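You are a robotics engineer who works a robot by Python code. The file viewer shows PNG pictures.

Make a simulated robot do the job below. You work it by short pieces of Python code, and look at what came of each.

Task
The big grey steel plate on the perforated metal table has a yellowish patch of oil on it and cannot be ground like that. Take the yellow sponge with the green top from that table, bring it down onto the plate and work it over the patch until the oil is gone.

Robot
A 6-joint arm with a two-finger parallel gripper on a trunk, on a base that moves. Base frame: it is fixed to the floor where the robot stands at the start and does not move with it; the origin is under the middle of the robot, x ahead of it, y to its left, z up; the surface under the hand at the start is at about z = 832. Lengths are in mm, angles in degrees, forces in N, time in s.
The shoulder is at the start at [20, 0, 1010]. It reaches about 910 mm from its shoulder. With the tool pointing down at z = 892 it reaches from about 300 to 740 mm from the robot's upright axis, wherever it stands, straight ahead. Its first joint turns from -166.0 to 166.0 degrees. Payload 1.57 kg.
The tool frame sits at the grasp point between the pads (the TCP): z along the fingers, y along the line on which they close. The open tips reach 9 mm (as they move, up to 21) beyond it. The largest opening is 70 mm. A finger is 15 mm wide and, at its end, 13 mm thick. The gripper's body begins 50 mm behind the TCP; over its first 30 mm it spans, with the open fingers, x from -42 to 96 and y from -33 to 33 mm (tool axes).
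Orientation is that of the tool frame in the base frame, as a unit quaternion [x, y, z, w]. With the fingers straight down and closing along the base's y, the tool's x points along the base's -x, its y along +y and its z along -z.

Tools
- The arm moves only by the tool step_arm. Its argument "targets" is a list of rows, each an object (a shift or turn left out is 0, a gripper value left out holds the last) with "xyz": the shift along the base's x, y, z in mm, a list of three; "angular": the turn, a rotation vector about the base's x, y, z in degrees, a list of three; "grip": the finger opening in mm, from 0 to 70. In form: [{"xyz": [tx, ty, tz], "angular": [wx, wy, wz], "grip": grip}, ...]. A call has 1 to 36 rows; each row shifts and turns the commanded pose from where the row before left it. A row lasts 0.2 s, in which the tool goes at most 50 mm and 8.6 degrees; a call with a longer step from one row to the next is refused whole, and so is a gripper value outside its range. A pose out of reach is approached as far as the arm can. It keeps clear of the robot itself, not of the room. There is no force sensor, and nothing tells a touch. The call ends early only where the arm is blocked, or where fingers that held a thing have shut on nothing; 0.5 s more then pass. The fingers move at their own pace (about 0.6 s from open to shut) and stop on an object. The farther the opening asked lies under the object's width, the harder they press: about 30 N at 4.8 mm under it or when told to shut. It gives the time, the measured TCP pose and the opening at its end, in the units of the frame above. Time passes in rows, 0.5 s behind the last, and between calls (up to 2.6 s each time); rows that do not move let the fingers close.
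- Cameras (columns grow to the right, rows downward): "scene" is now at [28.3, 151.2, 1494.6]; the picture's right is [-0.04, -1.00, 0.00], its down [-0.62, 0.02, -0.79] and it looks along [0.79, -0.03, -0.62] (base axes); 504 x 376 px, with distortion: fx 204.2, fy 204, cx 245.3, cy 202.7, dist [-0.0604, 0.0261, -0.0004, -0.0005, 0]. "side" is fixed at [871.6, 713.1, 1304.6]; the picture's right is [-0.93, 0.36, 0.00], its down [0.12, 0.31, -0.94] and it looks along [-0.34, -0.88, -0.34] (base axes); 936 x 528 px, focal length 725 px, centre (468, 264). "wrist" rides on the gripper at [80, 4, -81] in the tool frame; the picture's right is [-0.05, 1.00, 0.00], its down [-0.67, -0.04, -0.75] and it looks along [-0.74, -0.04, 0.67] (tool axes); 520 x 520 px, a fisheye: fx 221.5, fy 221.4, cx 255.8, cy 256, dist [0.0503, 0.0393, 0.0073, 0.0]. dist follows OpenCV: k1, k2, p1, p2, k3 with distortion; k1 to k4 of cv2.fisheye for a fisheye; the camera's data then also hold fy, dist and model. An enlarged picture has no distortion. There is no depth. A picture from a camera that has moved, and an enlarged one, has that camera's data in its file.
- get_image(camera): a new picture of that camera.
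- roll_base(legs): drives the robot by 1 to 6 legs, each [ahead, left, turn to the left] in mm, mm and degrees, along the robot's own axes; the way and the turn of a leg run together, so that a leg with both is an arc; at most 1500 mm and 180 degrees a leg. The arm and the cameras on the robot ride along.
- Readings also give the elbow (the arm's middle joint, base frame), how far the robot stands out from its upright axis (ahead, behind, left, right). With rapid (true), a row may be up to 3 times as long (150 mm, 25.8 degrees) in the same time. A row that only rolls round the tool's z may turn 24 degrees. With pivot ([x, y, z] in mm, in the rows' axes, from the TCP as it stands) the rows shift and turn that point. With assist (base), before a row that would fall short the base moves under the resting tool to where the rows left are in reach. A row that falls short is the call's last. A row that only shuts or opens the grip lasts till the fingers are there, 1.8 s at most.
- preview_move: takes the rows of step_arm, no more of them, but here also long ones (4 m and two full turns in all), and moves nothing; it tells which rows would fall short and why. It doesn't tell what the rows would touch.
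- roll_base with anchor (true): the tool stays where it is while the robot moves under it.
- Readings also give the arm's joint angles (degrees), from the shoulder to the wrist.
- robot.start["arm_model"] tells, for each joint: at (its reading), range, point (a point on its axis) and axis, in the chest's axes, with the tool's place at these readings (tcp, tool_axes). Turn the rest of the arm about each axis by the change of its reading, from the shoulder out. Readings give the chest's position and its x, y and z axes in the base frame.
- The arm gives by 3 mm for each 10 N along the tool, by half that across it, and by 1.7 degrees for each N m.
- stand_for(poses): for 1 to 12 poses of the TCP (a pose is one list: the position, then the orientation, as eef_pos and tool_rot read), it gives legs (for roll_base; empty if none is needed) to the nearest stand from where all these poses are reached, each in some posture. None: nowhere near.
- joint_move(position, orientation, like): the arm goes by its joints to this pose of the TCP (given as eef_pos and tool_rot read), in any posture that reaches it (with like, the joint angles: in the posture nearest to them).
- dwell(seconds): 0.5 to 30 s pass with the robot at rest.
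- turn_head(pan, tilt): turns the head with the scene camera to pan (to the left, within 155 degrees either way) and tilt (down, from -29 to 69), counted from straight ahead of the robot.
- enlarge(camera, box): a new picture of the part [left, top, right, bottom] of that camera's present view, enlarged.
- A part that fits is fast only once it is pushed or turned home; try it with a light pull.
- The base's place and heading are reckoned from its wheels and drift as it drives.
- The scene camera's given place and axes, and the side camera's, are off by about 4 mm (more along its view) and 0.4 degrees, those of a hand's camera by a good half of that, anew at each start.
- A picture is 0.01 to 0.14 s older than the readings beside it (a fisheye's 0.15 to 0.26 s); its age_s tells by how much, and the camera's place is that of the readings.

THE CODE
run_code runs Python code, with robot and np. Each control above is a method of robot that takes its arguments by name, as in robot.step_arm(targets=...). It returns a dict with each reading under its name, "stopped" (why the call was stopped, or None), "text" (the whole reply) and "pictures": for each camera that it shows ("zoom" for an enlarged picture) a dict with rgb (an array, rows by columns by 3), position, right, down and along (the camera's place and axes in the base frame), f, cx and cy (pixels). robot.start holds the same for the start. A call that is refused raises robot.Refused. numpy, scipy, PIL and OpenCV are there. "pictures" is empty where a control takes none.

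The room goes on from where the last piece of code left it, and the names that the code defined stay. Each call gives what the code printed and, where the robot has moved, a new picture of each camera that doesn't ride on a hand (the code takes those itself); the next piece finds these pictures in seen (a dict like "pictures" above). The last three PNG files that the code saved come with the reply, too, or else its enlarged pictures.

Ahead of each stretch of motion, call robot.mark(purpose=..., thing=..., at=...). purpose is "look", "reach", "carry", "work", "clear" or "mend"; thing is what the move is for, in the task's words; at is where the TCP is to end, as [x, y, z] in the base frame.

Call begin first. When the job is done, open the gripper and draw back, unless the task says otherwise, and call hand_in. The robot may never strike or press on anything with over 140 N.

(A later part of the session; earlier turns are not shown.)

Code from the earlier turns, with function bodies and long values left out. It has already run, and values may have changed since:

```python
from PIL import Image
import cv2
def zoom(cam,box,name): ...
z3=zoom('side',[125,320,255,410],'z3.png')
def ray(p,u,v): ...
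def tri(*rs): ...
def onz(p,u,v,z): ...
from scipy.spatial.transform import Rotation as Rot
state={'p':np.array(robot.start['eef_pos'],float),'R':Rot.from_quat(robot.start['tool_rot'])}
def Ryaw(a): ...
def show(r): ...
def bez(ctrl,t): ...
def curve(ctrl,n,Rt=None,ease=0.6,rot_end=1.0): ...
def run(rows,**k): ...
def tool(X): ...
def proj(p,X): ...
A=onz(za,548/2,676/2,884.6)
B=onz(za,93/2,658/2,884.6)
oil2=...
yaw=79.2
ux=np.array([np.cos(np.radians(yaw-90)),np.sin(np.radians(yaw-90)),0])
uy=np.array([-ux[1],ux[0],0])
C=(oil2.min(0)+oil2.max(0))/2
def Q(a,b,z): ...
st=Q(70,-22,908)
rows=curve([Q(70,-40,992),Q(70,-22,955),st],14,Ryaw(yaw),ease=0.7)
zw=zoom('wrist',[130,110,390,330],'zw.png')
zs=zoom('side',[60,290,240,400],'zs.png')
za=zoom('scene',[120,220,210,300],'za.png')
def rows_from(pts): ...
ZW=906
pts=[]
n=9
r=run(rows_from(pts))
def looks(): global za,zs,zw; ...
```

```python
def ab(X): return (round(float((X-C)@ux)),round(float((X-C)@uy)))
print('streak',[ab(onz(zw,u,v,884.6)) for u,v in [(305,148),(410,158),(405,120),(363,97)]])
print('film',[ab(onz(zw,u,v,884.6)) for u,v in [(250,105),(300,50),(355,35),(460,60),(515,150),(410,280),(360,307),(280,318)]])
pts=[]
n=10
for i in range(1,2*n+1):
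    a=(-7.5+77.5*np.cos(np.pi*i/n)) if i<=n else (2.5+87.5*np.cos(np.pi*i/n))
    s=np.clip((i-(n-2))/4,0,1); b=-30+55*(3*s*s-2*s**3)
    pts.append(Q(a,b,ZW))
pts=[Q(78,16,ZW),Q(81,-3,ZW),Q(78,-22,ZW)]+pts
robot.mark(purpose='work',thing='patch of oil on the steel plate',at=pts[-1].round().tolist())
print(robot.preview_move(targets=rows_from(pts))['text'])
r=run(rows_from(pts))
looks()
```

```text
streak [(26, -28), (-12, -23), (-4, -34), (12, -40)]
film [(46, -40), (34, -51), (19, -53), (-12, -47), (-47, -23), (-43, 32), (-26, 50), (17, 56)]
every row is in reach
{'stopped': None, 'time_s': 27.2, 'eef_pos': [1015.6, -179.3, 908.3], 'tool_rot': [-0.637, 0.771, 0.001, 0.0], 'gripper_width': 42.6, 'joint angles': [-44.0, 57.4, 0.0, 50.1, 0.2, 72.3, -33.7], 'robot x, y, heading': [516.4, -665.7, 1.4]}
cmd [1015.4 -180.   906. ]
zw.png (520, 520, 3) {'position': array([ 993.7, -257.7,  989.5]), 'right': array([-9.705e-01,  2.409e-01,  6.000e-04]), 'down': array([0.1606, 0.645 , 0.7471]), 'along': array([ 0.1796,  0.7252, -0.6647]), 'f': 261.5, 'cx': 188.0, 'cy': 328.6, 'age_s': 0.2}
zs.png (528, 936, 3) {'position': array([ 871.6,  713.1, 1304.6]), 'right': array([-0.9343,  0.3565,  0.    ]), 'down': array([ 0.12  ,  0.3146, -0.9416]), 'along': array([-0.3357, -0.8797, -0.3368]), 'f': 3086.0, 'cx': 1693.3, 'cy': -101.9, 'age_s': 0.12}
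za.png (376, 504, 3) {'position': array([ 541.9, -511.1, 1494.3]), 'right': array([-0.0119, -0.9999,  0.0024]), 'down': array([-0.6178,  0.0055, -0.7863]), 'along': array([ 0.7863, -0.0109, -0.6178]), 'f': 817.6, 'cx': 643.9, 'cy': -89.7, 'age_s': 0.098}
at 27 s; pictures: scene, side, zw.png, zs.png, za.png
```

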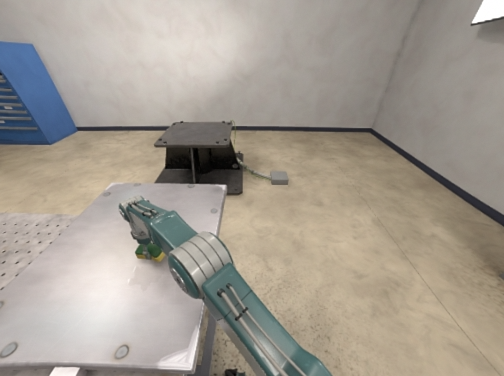

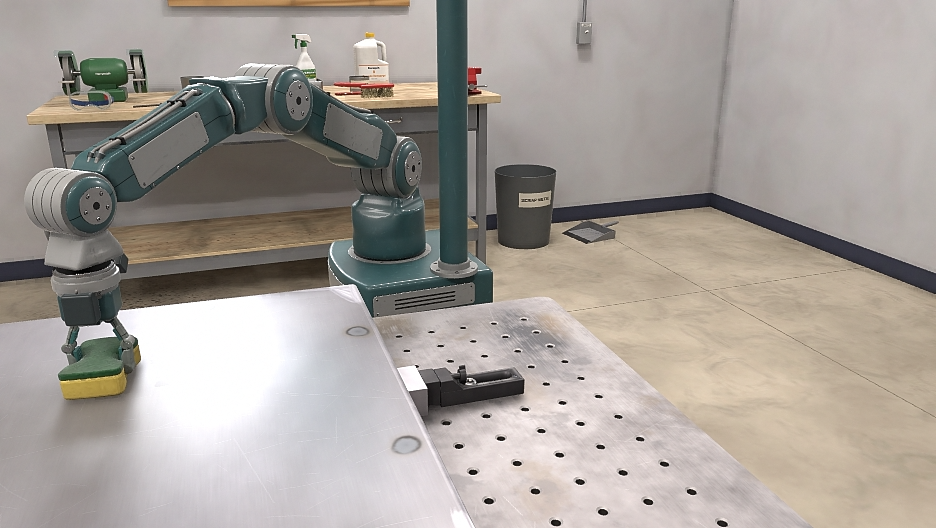

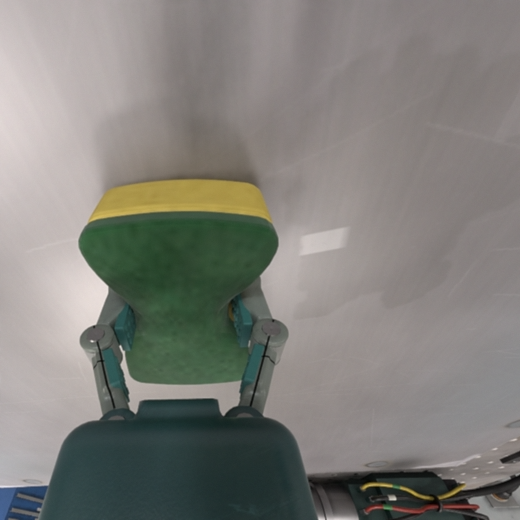

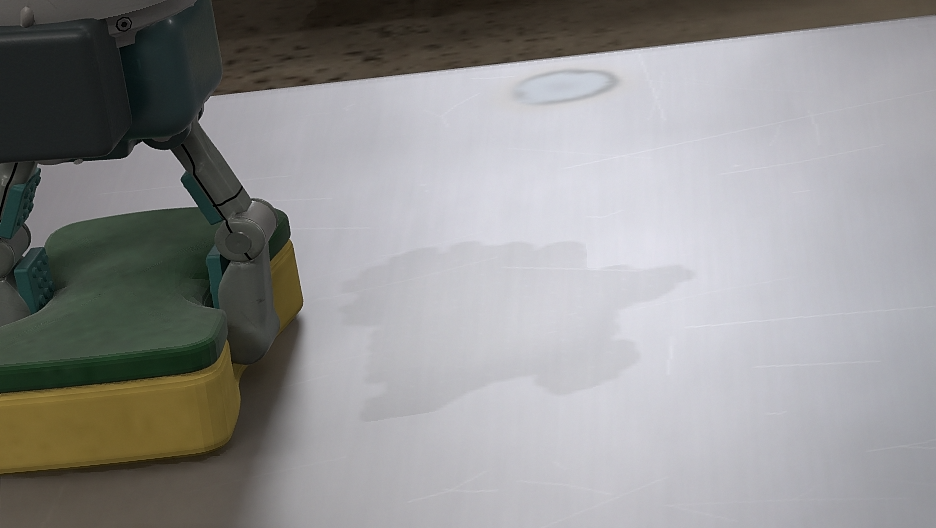

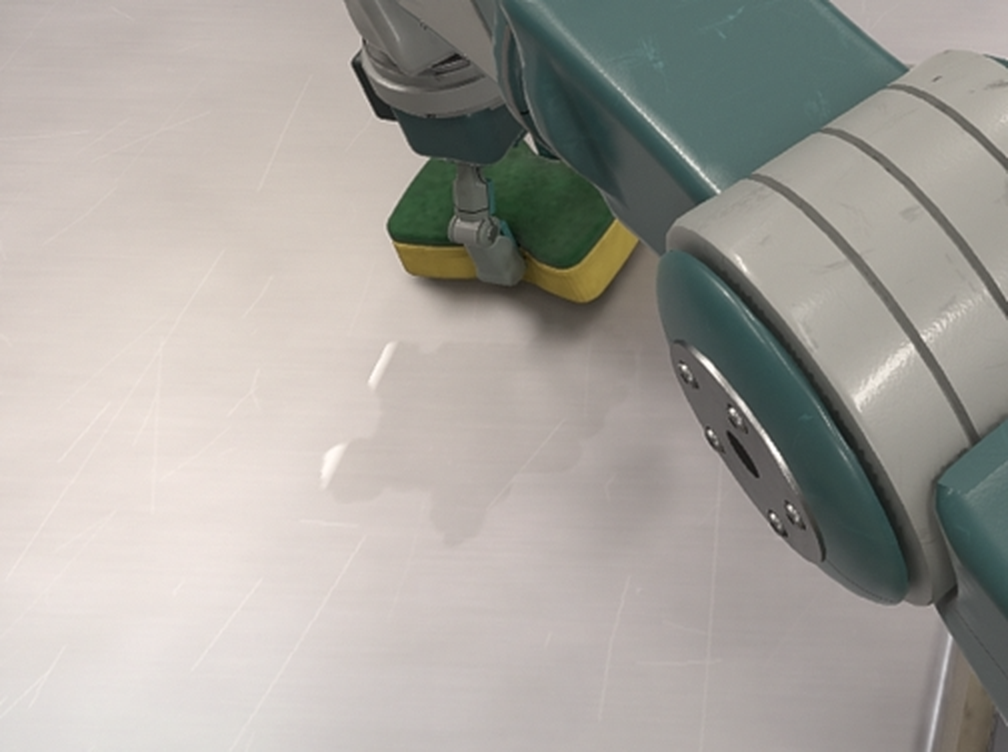

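```python
def avg(cam,box,n=3):
    ims=[robot.enlarge(camera=cam,box=box)['pictures']['zoom'] for _ in range(n)]
    return np.mean([i['rgb'].astype(float) for i in ims],0),ims[0]
I2,p2=avg('side',[125,320,255,410])
def enh(I,name):
    g=I.mean(2); d=g/cv2.GaussianBlur(g,(0,0),50)
    Image.fromarray(np.clip(128+(d-1)*1500,0,255).astype(np.uint8)).save(name)
Image.fromarray(I2.astype(np.uint8)).save('a.png'); enh(I2,'b.png')
yel=I2[...,1]-I2[...,2]; print('yellowness in the patch area: max',yel[130:400,230:800].max(),'start',(z3['rgb'][...,1].astype(float)-z3['rgb'][...,2])[130:400,230:800].max())
print(I2[330:420:6,300:330].mean((1,2)).round(1))
```

```text
yellowness in the patch area: max -2.0 start 32.0
[181.9 181.  180.1 179.  178.1 177.3 175.9 174.6 173.6 172.2 182.9 182.4
 182.5 182.2 181.8]
at 27 s; pictures: a.png, b.png
```

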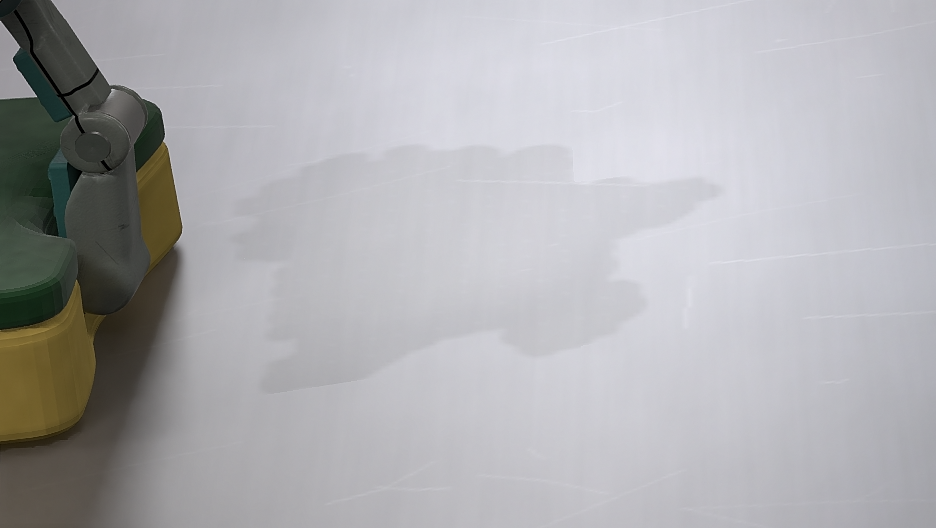

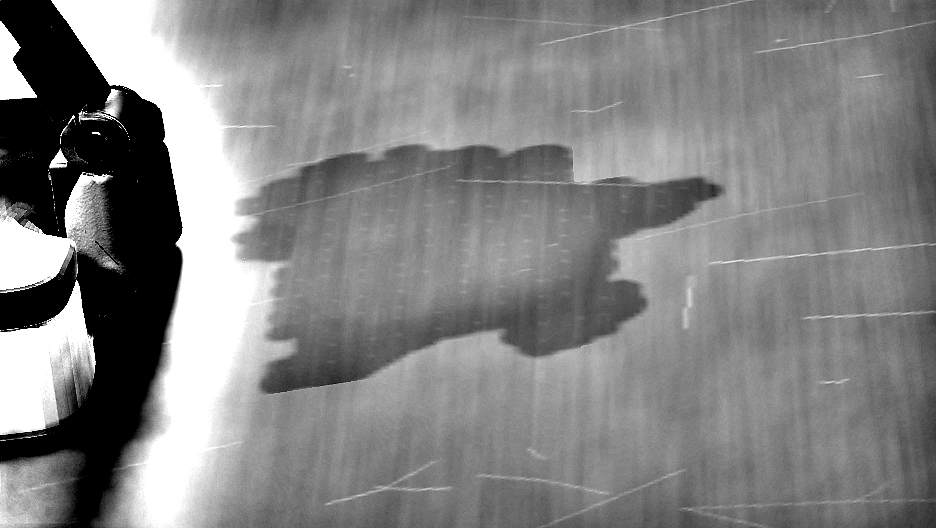

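```python
n=11; pts=[]
for i in range(1,n+1):
    a=-10+100*np.cos(np.pi*i/n); s=min(i/3,1)
    pts.append(Q(a,25-23*s,ZW-2.5*min(i/2,1)))
robot.mark(purpose='work',thing='patch of oil on the steel plate',at=pts[-1].round().tolist())
r=run(rows_from(pts))
I3,p3=avg('side',[125,320,255,410])
Image.fromarray(I3.astype(np.uint8)).save('a.png'); enh(I3,'b.png')
for I in (I2,I3):
    g=I.mean(2); print([round(g[y-10:y-4,x-6:x+6].mean()/g[y+5:y+11,x-6:x+6].mean(),3) for x,y in [(315,386),(470,331),(535,355)]])
zs=zoom('side',[40,290,320,430],'zs.png')
```

```text
{'stopped': None, 'time_s': 29.7, 'eef_pos': [817.2, -164.6, 906.6], 'tool_rot': [-0.637, 0.771, -0.002, 0.005], 'gripper_width': 43.4, 'joint angles': [-59.4, 38.1, 0.0, 86.4, -0.4, 55.0, -18.0], 'robot x, y, heading': [516.4, -665.7, 1.4]}
cmd [ 814.7 -165.1  903.5]
[np.float64(0.948), np.float64(0.948), np.float64(0.943)]
[np.float64(0.959), np.float64(0.96), np.float64(0.958)]
zs.png (528, 936, 3) {'position': array([ 871.6,  713.1, 1304.6]), 'right': array([-0.9343,  0.3565,  0.    ]), 'down': array([ 0.12  ,  0.3146, -0.9416]), 'along': array([-0.3357, -0.8797, -0.3368]), 'f': 2424.7, 'cx': 1430.7, 'cy': -56.9, 'age_s': 0.099}
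at 30 s; pictures: scene, side, a.png, b.png, zs.png
```

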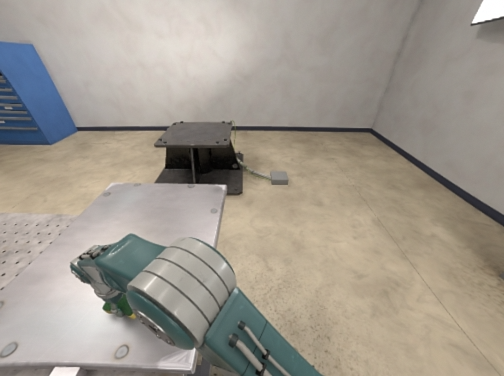

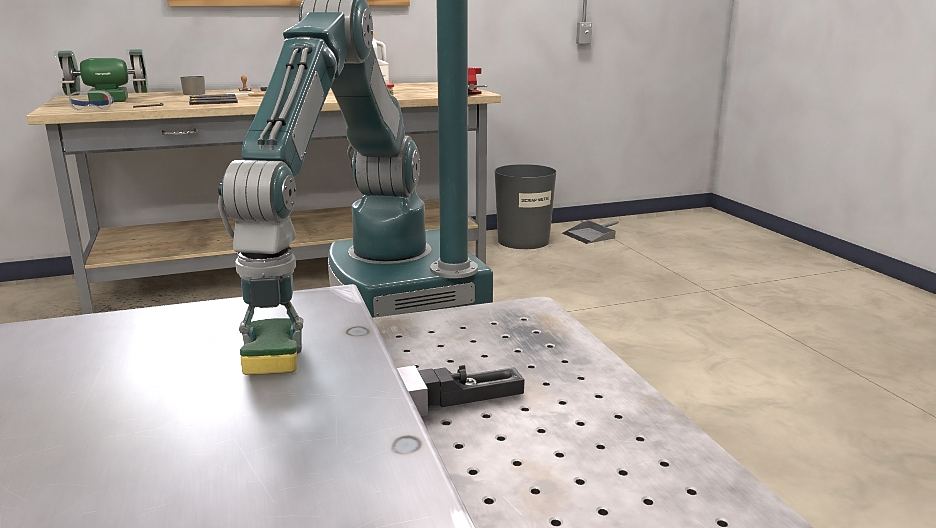

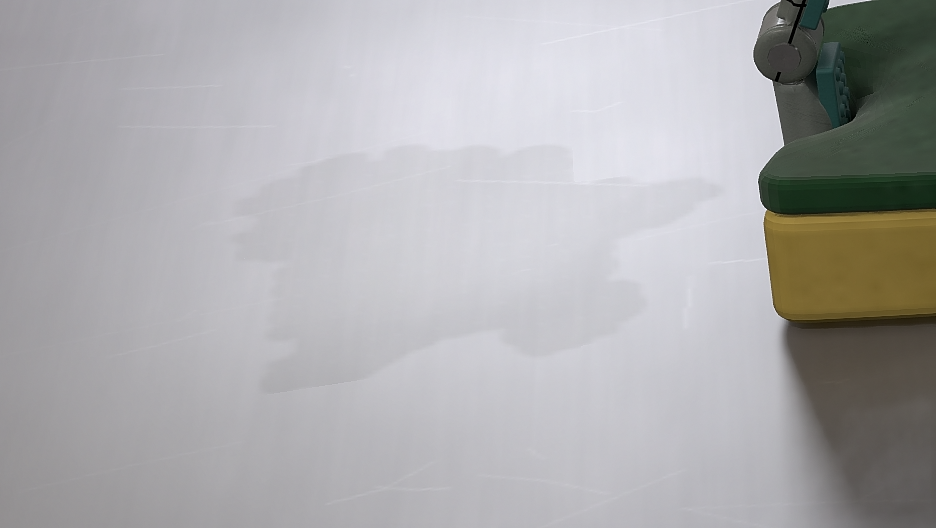

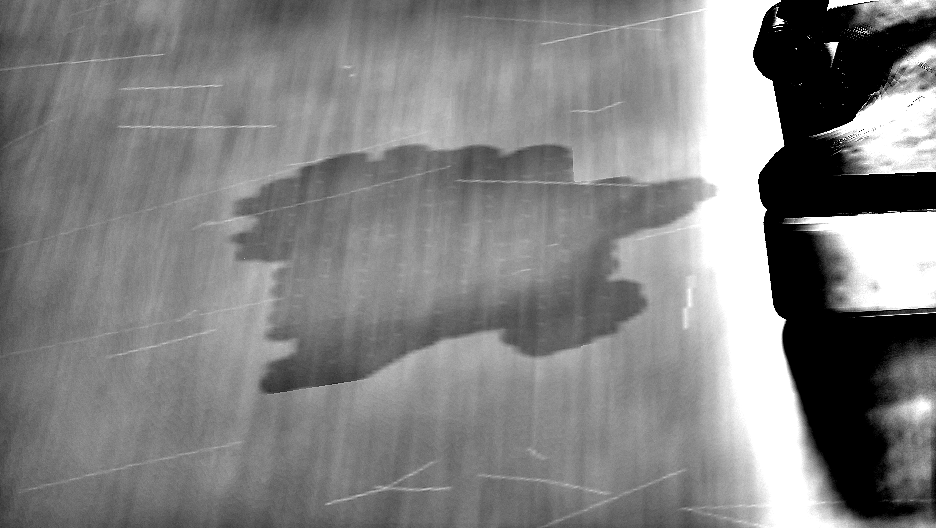

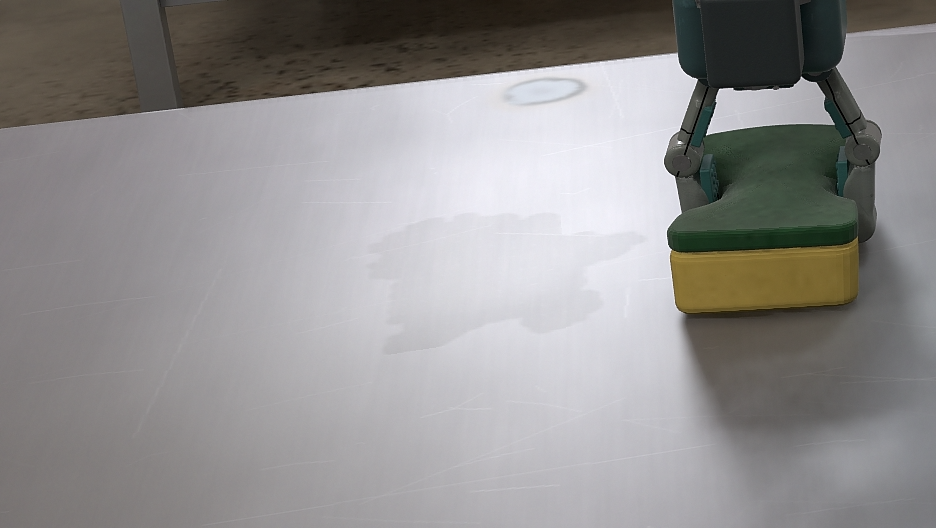

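```python
home=np.array([473,25,856.])
p=state['p']
rows=curve([[p[0],p[1],1000],[640,-60,990],[473,25,1030],home],17,Ryaw(78.3),ease=0.75)
pv=robot.preview_move(targets=rows)['text']; print(pv)
print((p+np.cumsum([w['xyz'] for w in rows],0)).round().tolist())
if pv.startswith('every row'):
    robot.mark(purpose='carry',thing='yellow sponge with the green top',at=home.tolist())
    r=run(rows)
    I4,p4=avg('side',[125,320,255,410])
    g=I4.mean(2); print([round(g[y-10:y-4,x-6:x+6].mean()/g[y+5:y+11,x-6:x+6].mean(),3) for x,y in [(315,386),(470,331),(535,355)]])
    zp=zoom('side',[30,290,330,440],'zp.png')
    zs=zoom('side',[510,300,680,450],'zs.png')
    za=zoom('scene',[85,215,215,335],'za.png')
    Image.fromarray(za['rgb']).resize((1008,752),Image.LANCZOS).save('za.png')
```

```text
every row is in reach
[[814.0, -165.0, 912.0], [811.0, -163.0, 924.0], [804.0, -159.0, 938.0], [790.0, -150.0, 952.0], [768.0, -138.0, 965.0], [739.0, -121.0, 976.0], [703.0, -100.0, 983.0], [663.0, -78.0, 988.0], [622.0, -55.0, 988.0], [582.0, -33.0, 984.0], [547.0, -14.0, 975.0], [518.0, 1.0, 960.0], [497.0, 12.0, 940.0], [483.0, 20.0, 917.0], [476.0, 23.0, 892.0], [473.0, 25.0, 871.0], [473.0, 25.0, 856.0]]
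{'stopped': None, 'time_s': 33.5, 'eef_pos': [472.8, 24.9, 858.3], 'tool_rot': [-0.633, 0.774, 0.001, -0.002], 'gripper_width': 42.9, 'joint angles': [-93.9, 63.3, 0.0, 46.5, 0.2, 70.0, 16.7], 'robot x, y, heading': [516.4, -665.8, 1.4]}
cmd [473.  25. 856.]
[np.float64(0.972), np.float64(0.968), np.float64(0.971)]
zp.png (528, 936, 3) {'position': array([ 871.6,  713.1, 1304.6]), 'right': array([-0.9343,  0.3565,  0.    ]), 'down': array([ 0.12  ,  0.3146, -0.9416]), 'along': array([-0.3357, -0.8797, -0.3368]), 'f': 2263.0, 'cx': 1366.6, 'cy': -51.1, 'age_s': 0.127}
zs.png (528, 936, 3) {'position': array([ 871.6,  713.1, 1304.6]), 'right': array([-0.9343,  0.3565,  0.    ]), 'down': array([ 0.12  ,  0.3146, -0.9416]), 'along': array([-0.3357, -0.8797, -0.3368]), 'f': 2553.2, 'cx': 21.0, 'cy': -126.7, 'age_s': 0.127}
za.png (376, 504, 3) {'position': array([ 540.3, -509.9, 1494.2]), 'right': array([-0.0119, -0.9999,  0.0032]), 'down': array([-0.6169,  0.0048, -0.787 ]), 'along': array([ 0.7869, -0.0114, -0.617 ]), 'f': 614.8, 'cx': 547.4, 'cy': -37.1, 'age_s': 0.105}
at 34 s; pictures: scene, side, zp.png, zs.png, za.png
```

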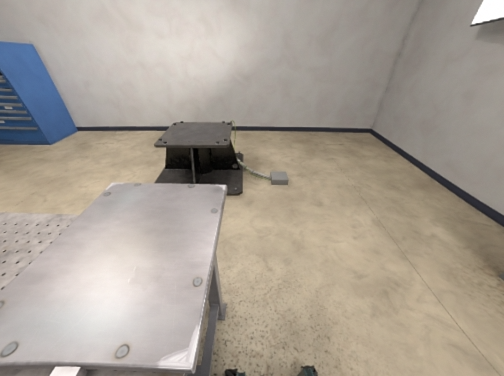

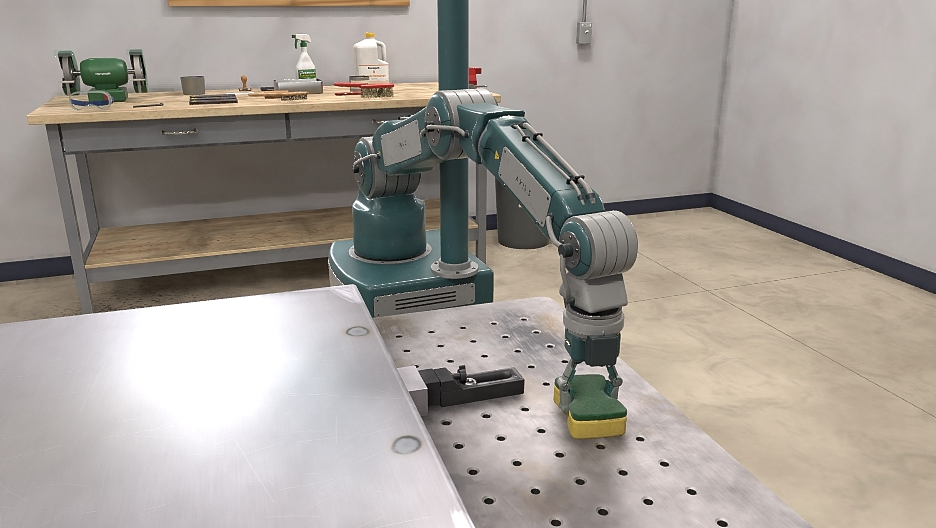

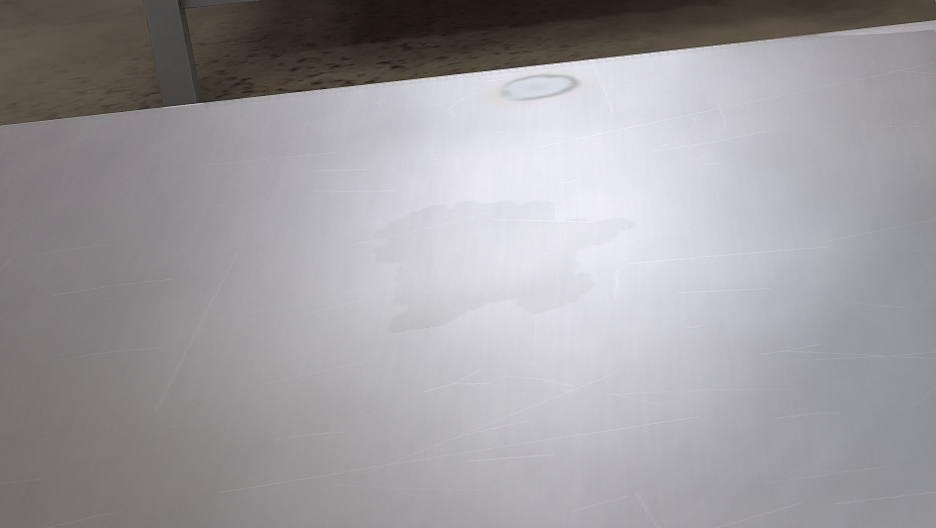

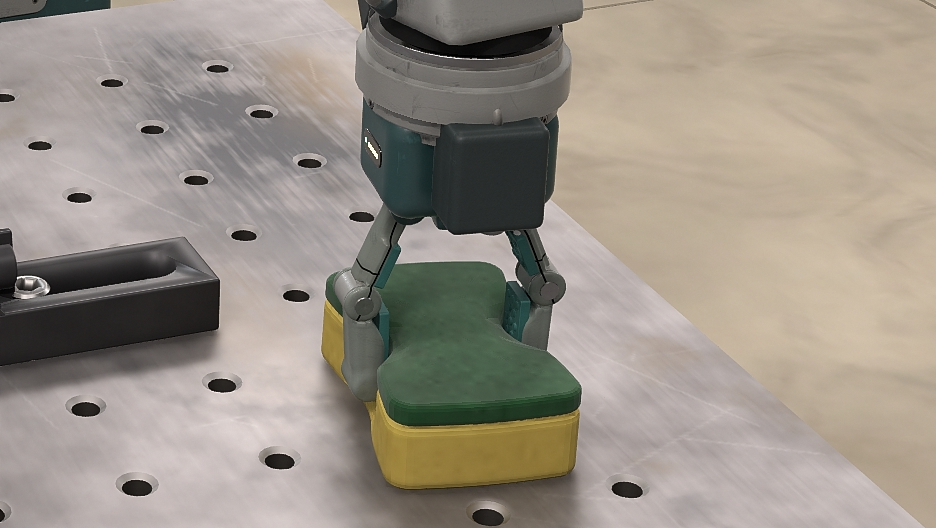

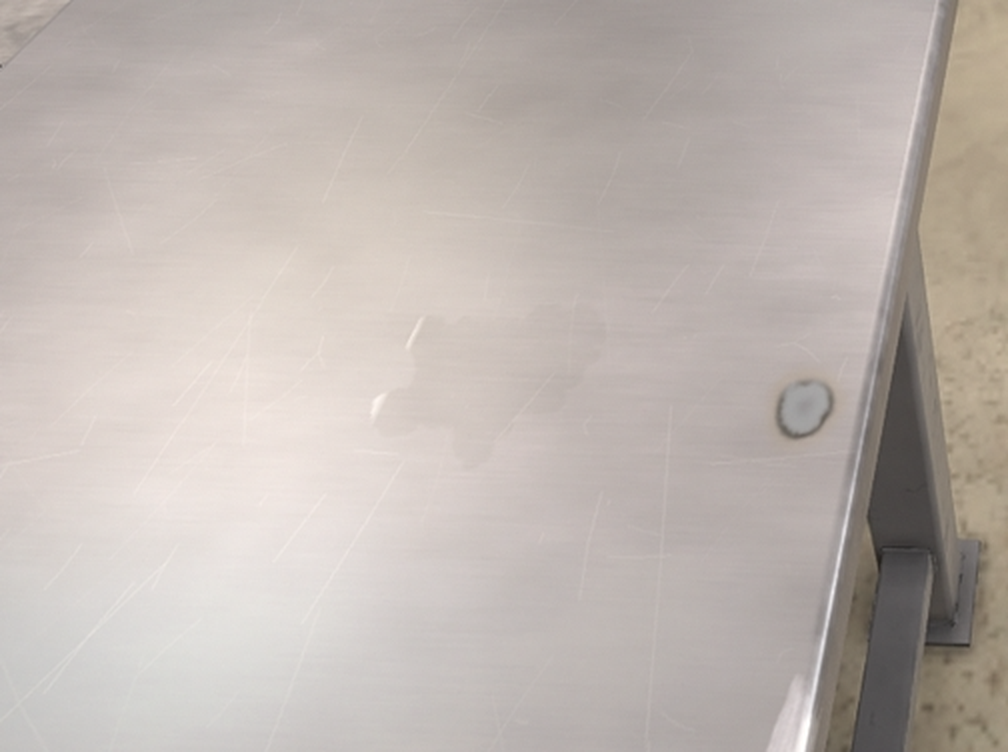

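```python
end=np.array([545,-100,1030.])
rows=[{'xyz':[0,0,-2],'grip':70},{'xyz':[0,0,-1]},{'xyz':[0,0,0]}]
sp=state['p'].copy(); state['p']=sp+[0,0,-3]
rows+=curve([[473,25,910],[473,25,990],end],9); state['p']=sp
pv=robot.preview_move(targets=rows)['text']; print(pv)
if pv.startswith('every row'):
    robot.mark(purpose='clear',thing='yellow sponge with the green top',at=end.tolist())
    r=run(rows)
    I5,p5=avg('side',[125,320,255,410])
    g=I5.mean(2); print([round(g[y-10:y-4,x-6:x+6].mean()/g[y+5:y+11,x-6:x+6].mean(),3) for x,y in [(315,386),(470,331),(535,355)]],'yellow max',(I5[...,1]-I5[...,2]).max())
    zp=zoom('side',[30,290,330,440],'zp.png')
    zs=zoom('side',[530,350,660,460],'zs.png')
    za=zoom('scene',[85,215,215,335],'za.png')
    Image.fromarray(za['rgb']).resize((1008,752),Image.LANCZOS).save('za.png')
```

```text
every row is in reach
{'stopped': None, 'time_s': 36.4, 'eef_pos': [544.4, -102.8, 1030.3], 'tool_rot': [-0.63, 0.776, 0.001, -0.002], 'gripper_width': 70.2, 'joint angles': [-87.7, 29.1, 0.0, 80.3, 0.2, 70.3, 11.0], 'robot x, y, heading': [516.4, -665.7, 1.4]}
cmd [ 545. -100. 1030.]
[np.float64(0.981), np.float64(0.977), np.float64(0.98)] yellow max 0.0
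zp.png (528, 936, 3) {'position': array([ 871.6,  713.1, 1304.6]), 'right': array([-0.9343,  0.3565,  0.    ]), 'down': array([ 0.12  ,  0.3146, -0.9416]), 'along': array([-0.3357, -0.8797, -0.3368]), 'f': 2263.0, 'cx': 1366.6, 'cy': -51.1, 'age_s': 0.106}
zs.png (528, 936, 3) {'position': array([ 871.6,  713.1, 1304.6]), 'right': array([-0.9343,  0.3565,  0.    ]), 'down': array([ 0.12  ,  0.3146, -0.9416]), 'along': array([-0.3357, -0.8797, -0.3368]), 'f': 3481.6, 'cx': -141.6, 'cy': -412.8, 'age_s': 0.106}
za.png (376, 504, 3) {'position': array([ 540.6, -510.9, 1494.3]), 'right': array([-0.0119, -0.9999,  0.0026]), 'down': array([-0.6171,  0.0053, -0.7869]), 'along': array([ 0.7868, -0.0109, -0.6171]), 'f': 614.8, 'cx': 547.4, 'cy': -37.1, 'age_s': 0.118}
at 36 s; pictures: scene, side, zp.png, zs.png, za.png
```

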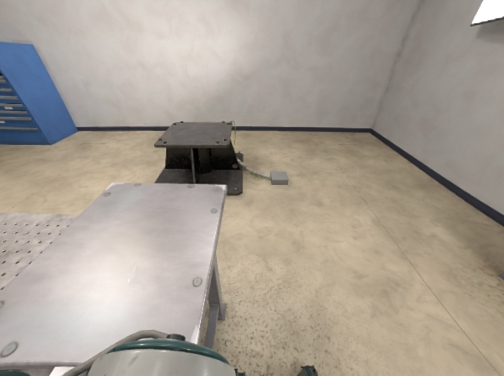

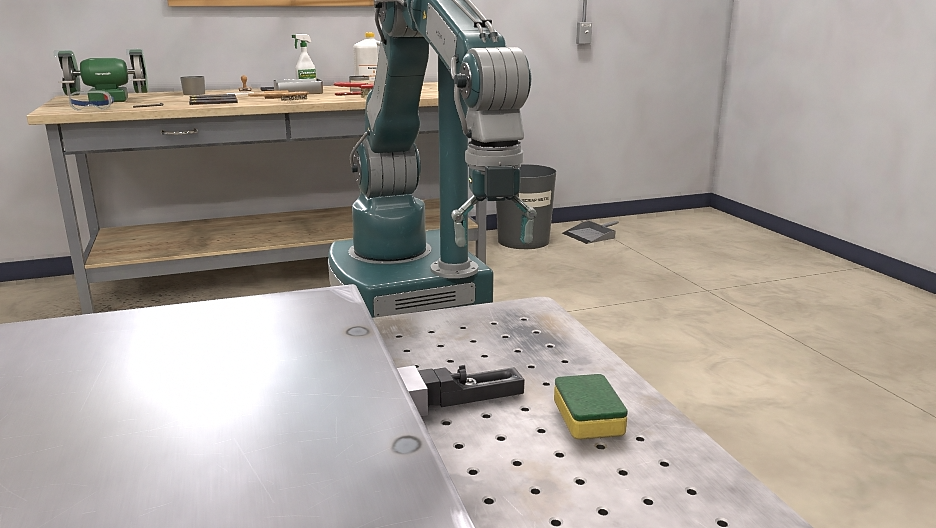

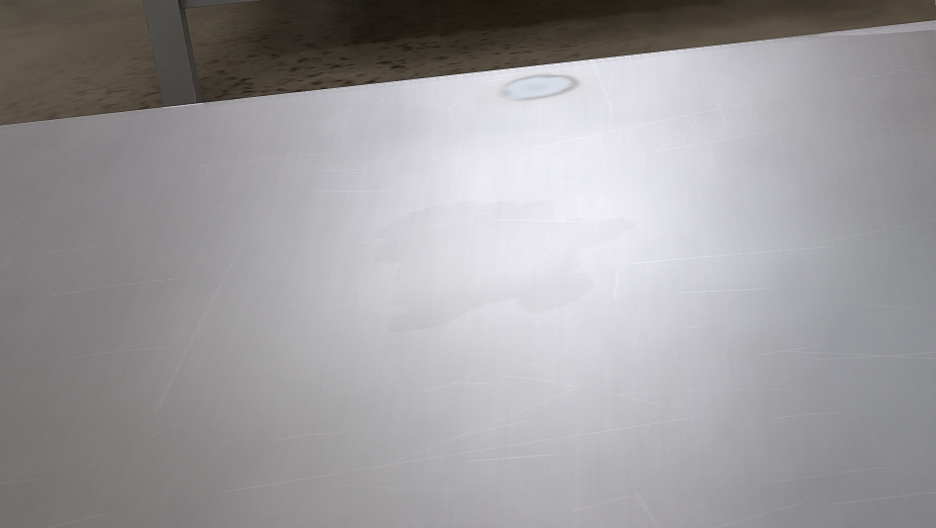

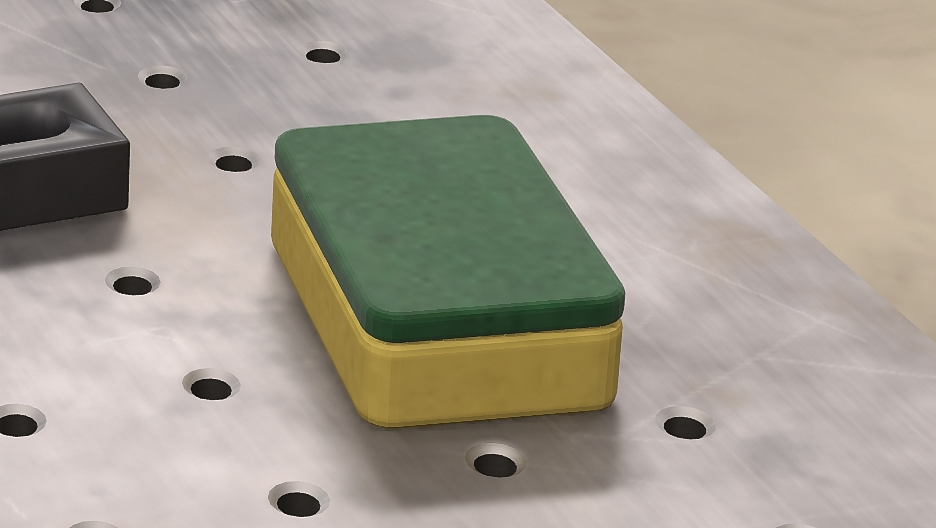

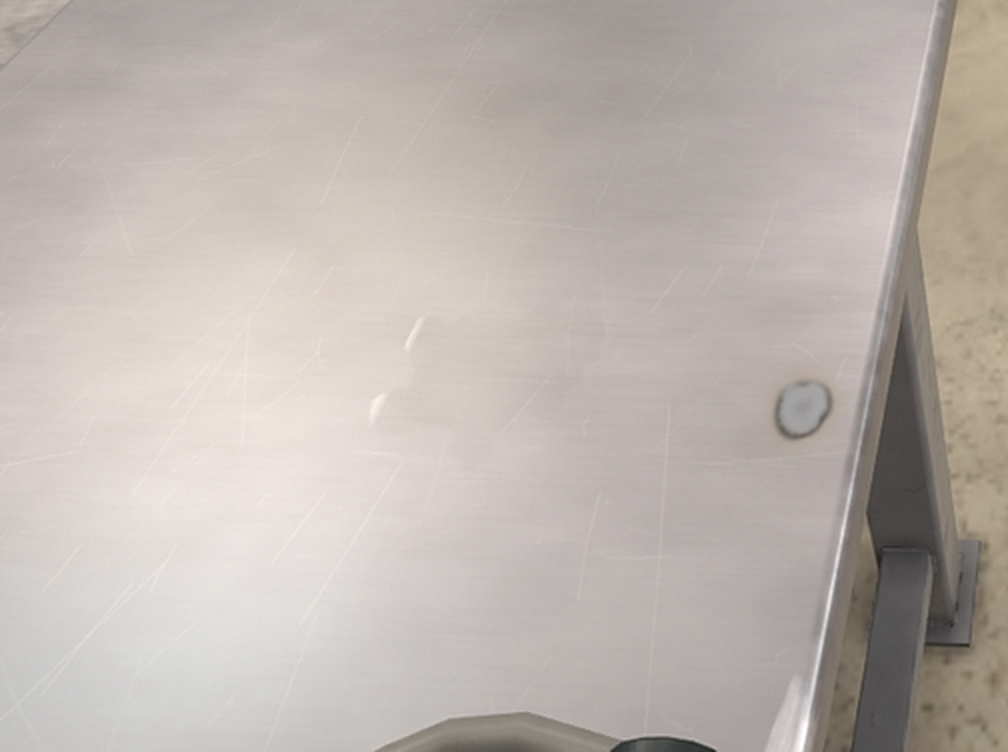

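Request:
hand_in()

```text
Handed in.
```

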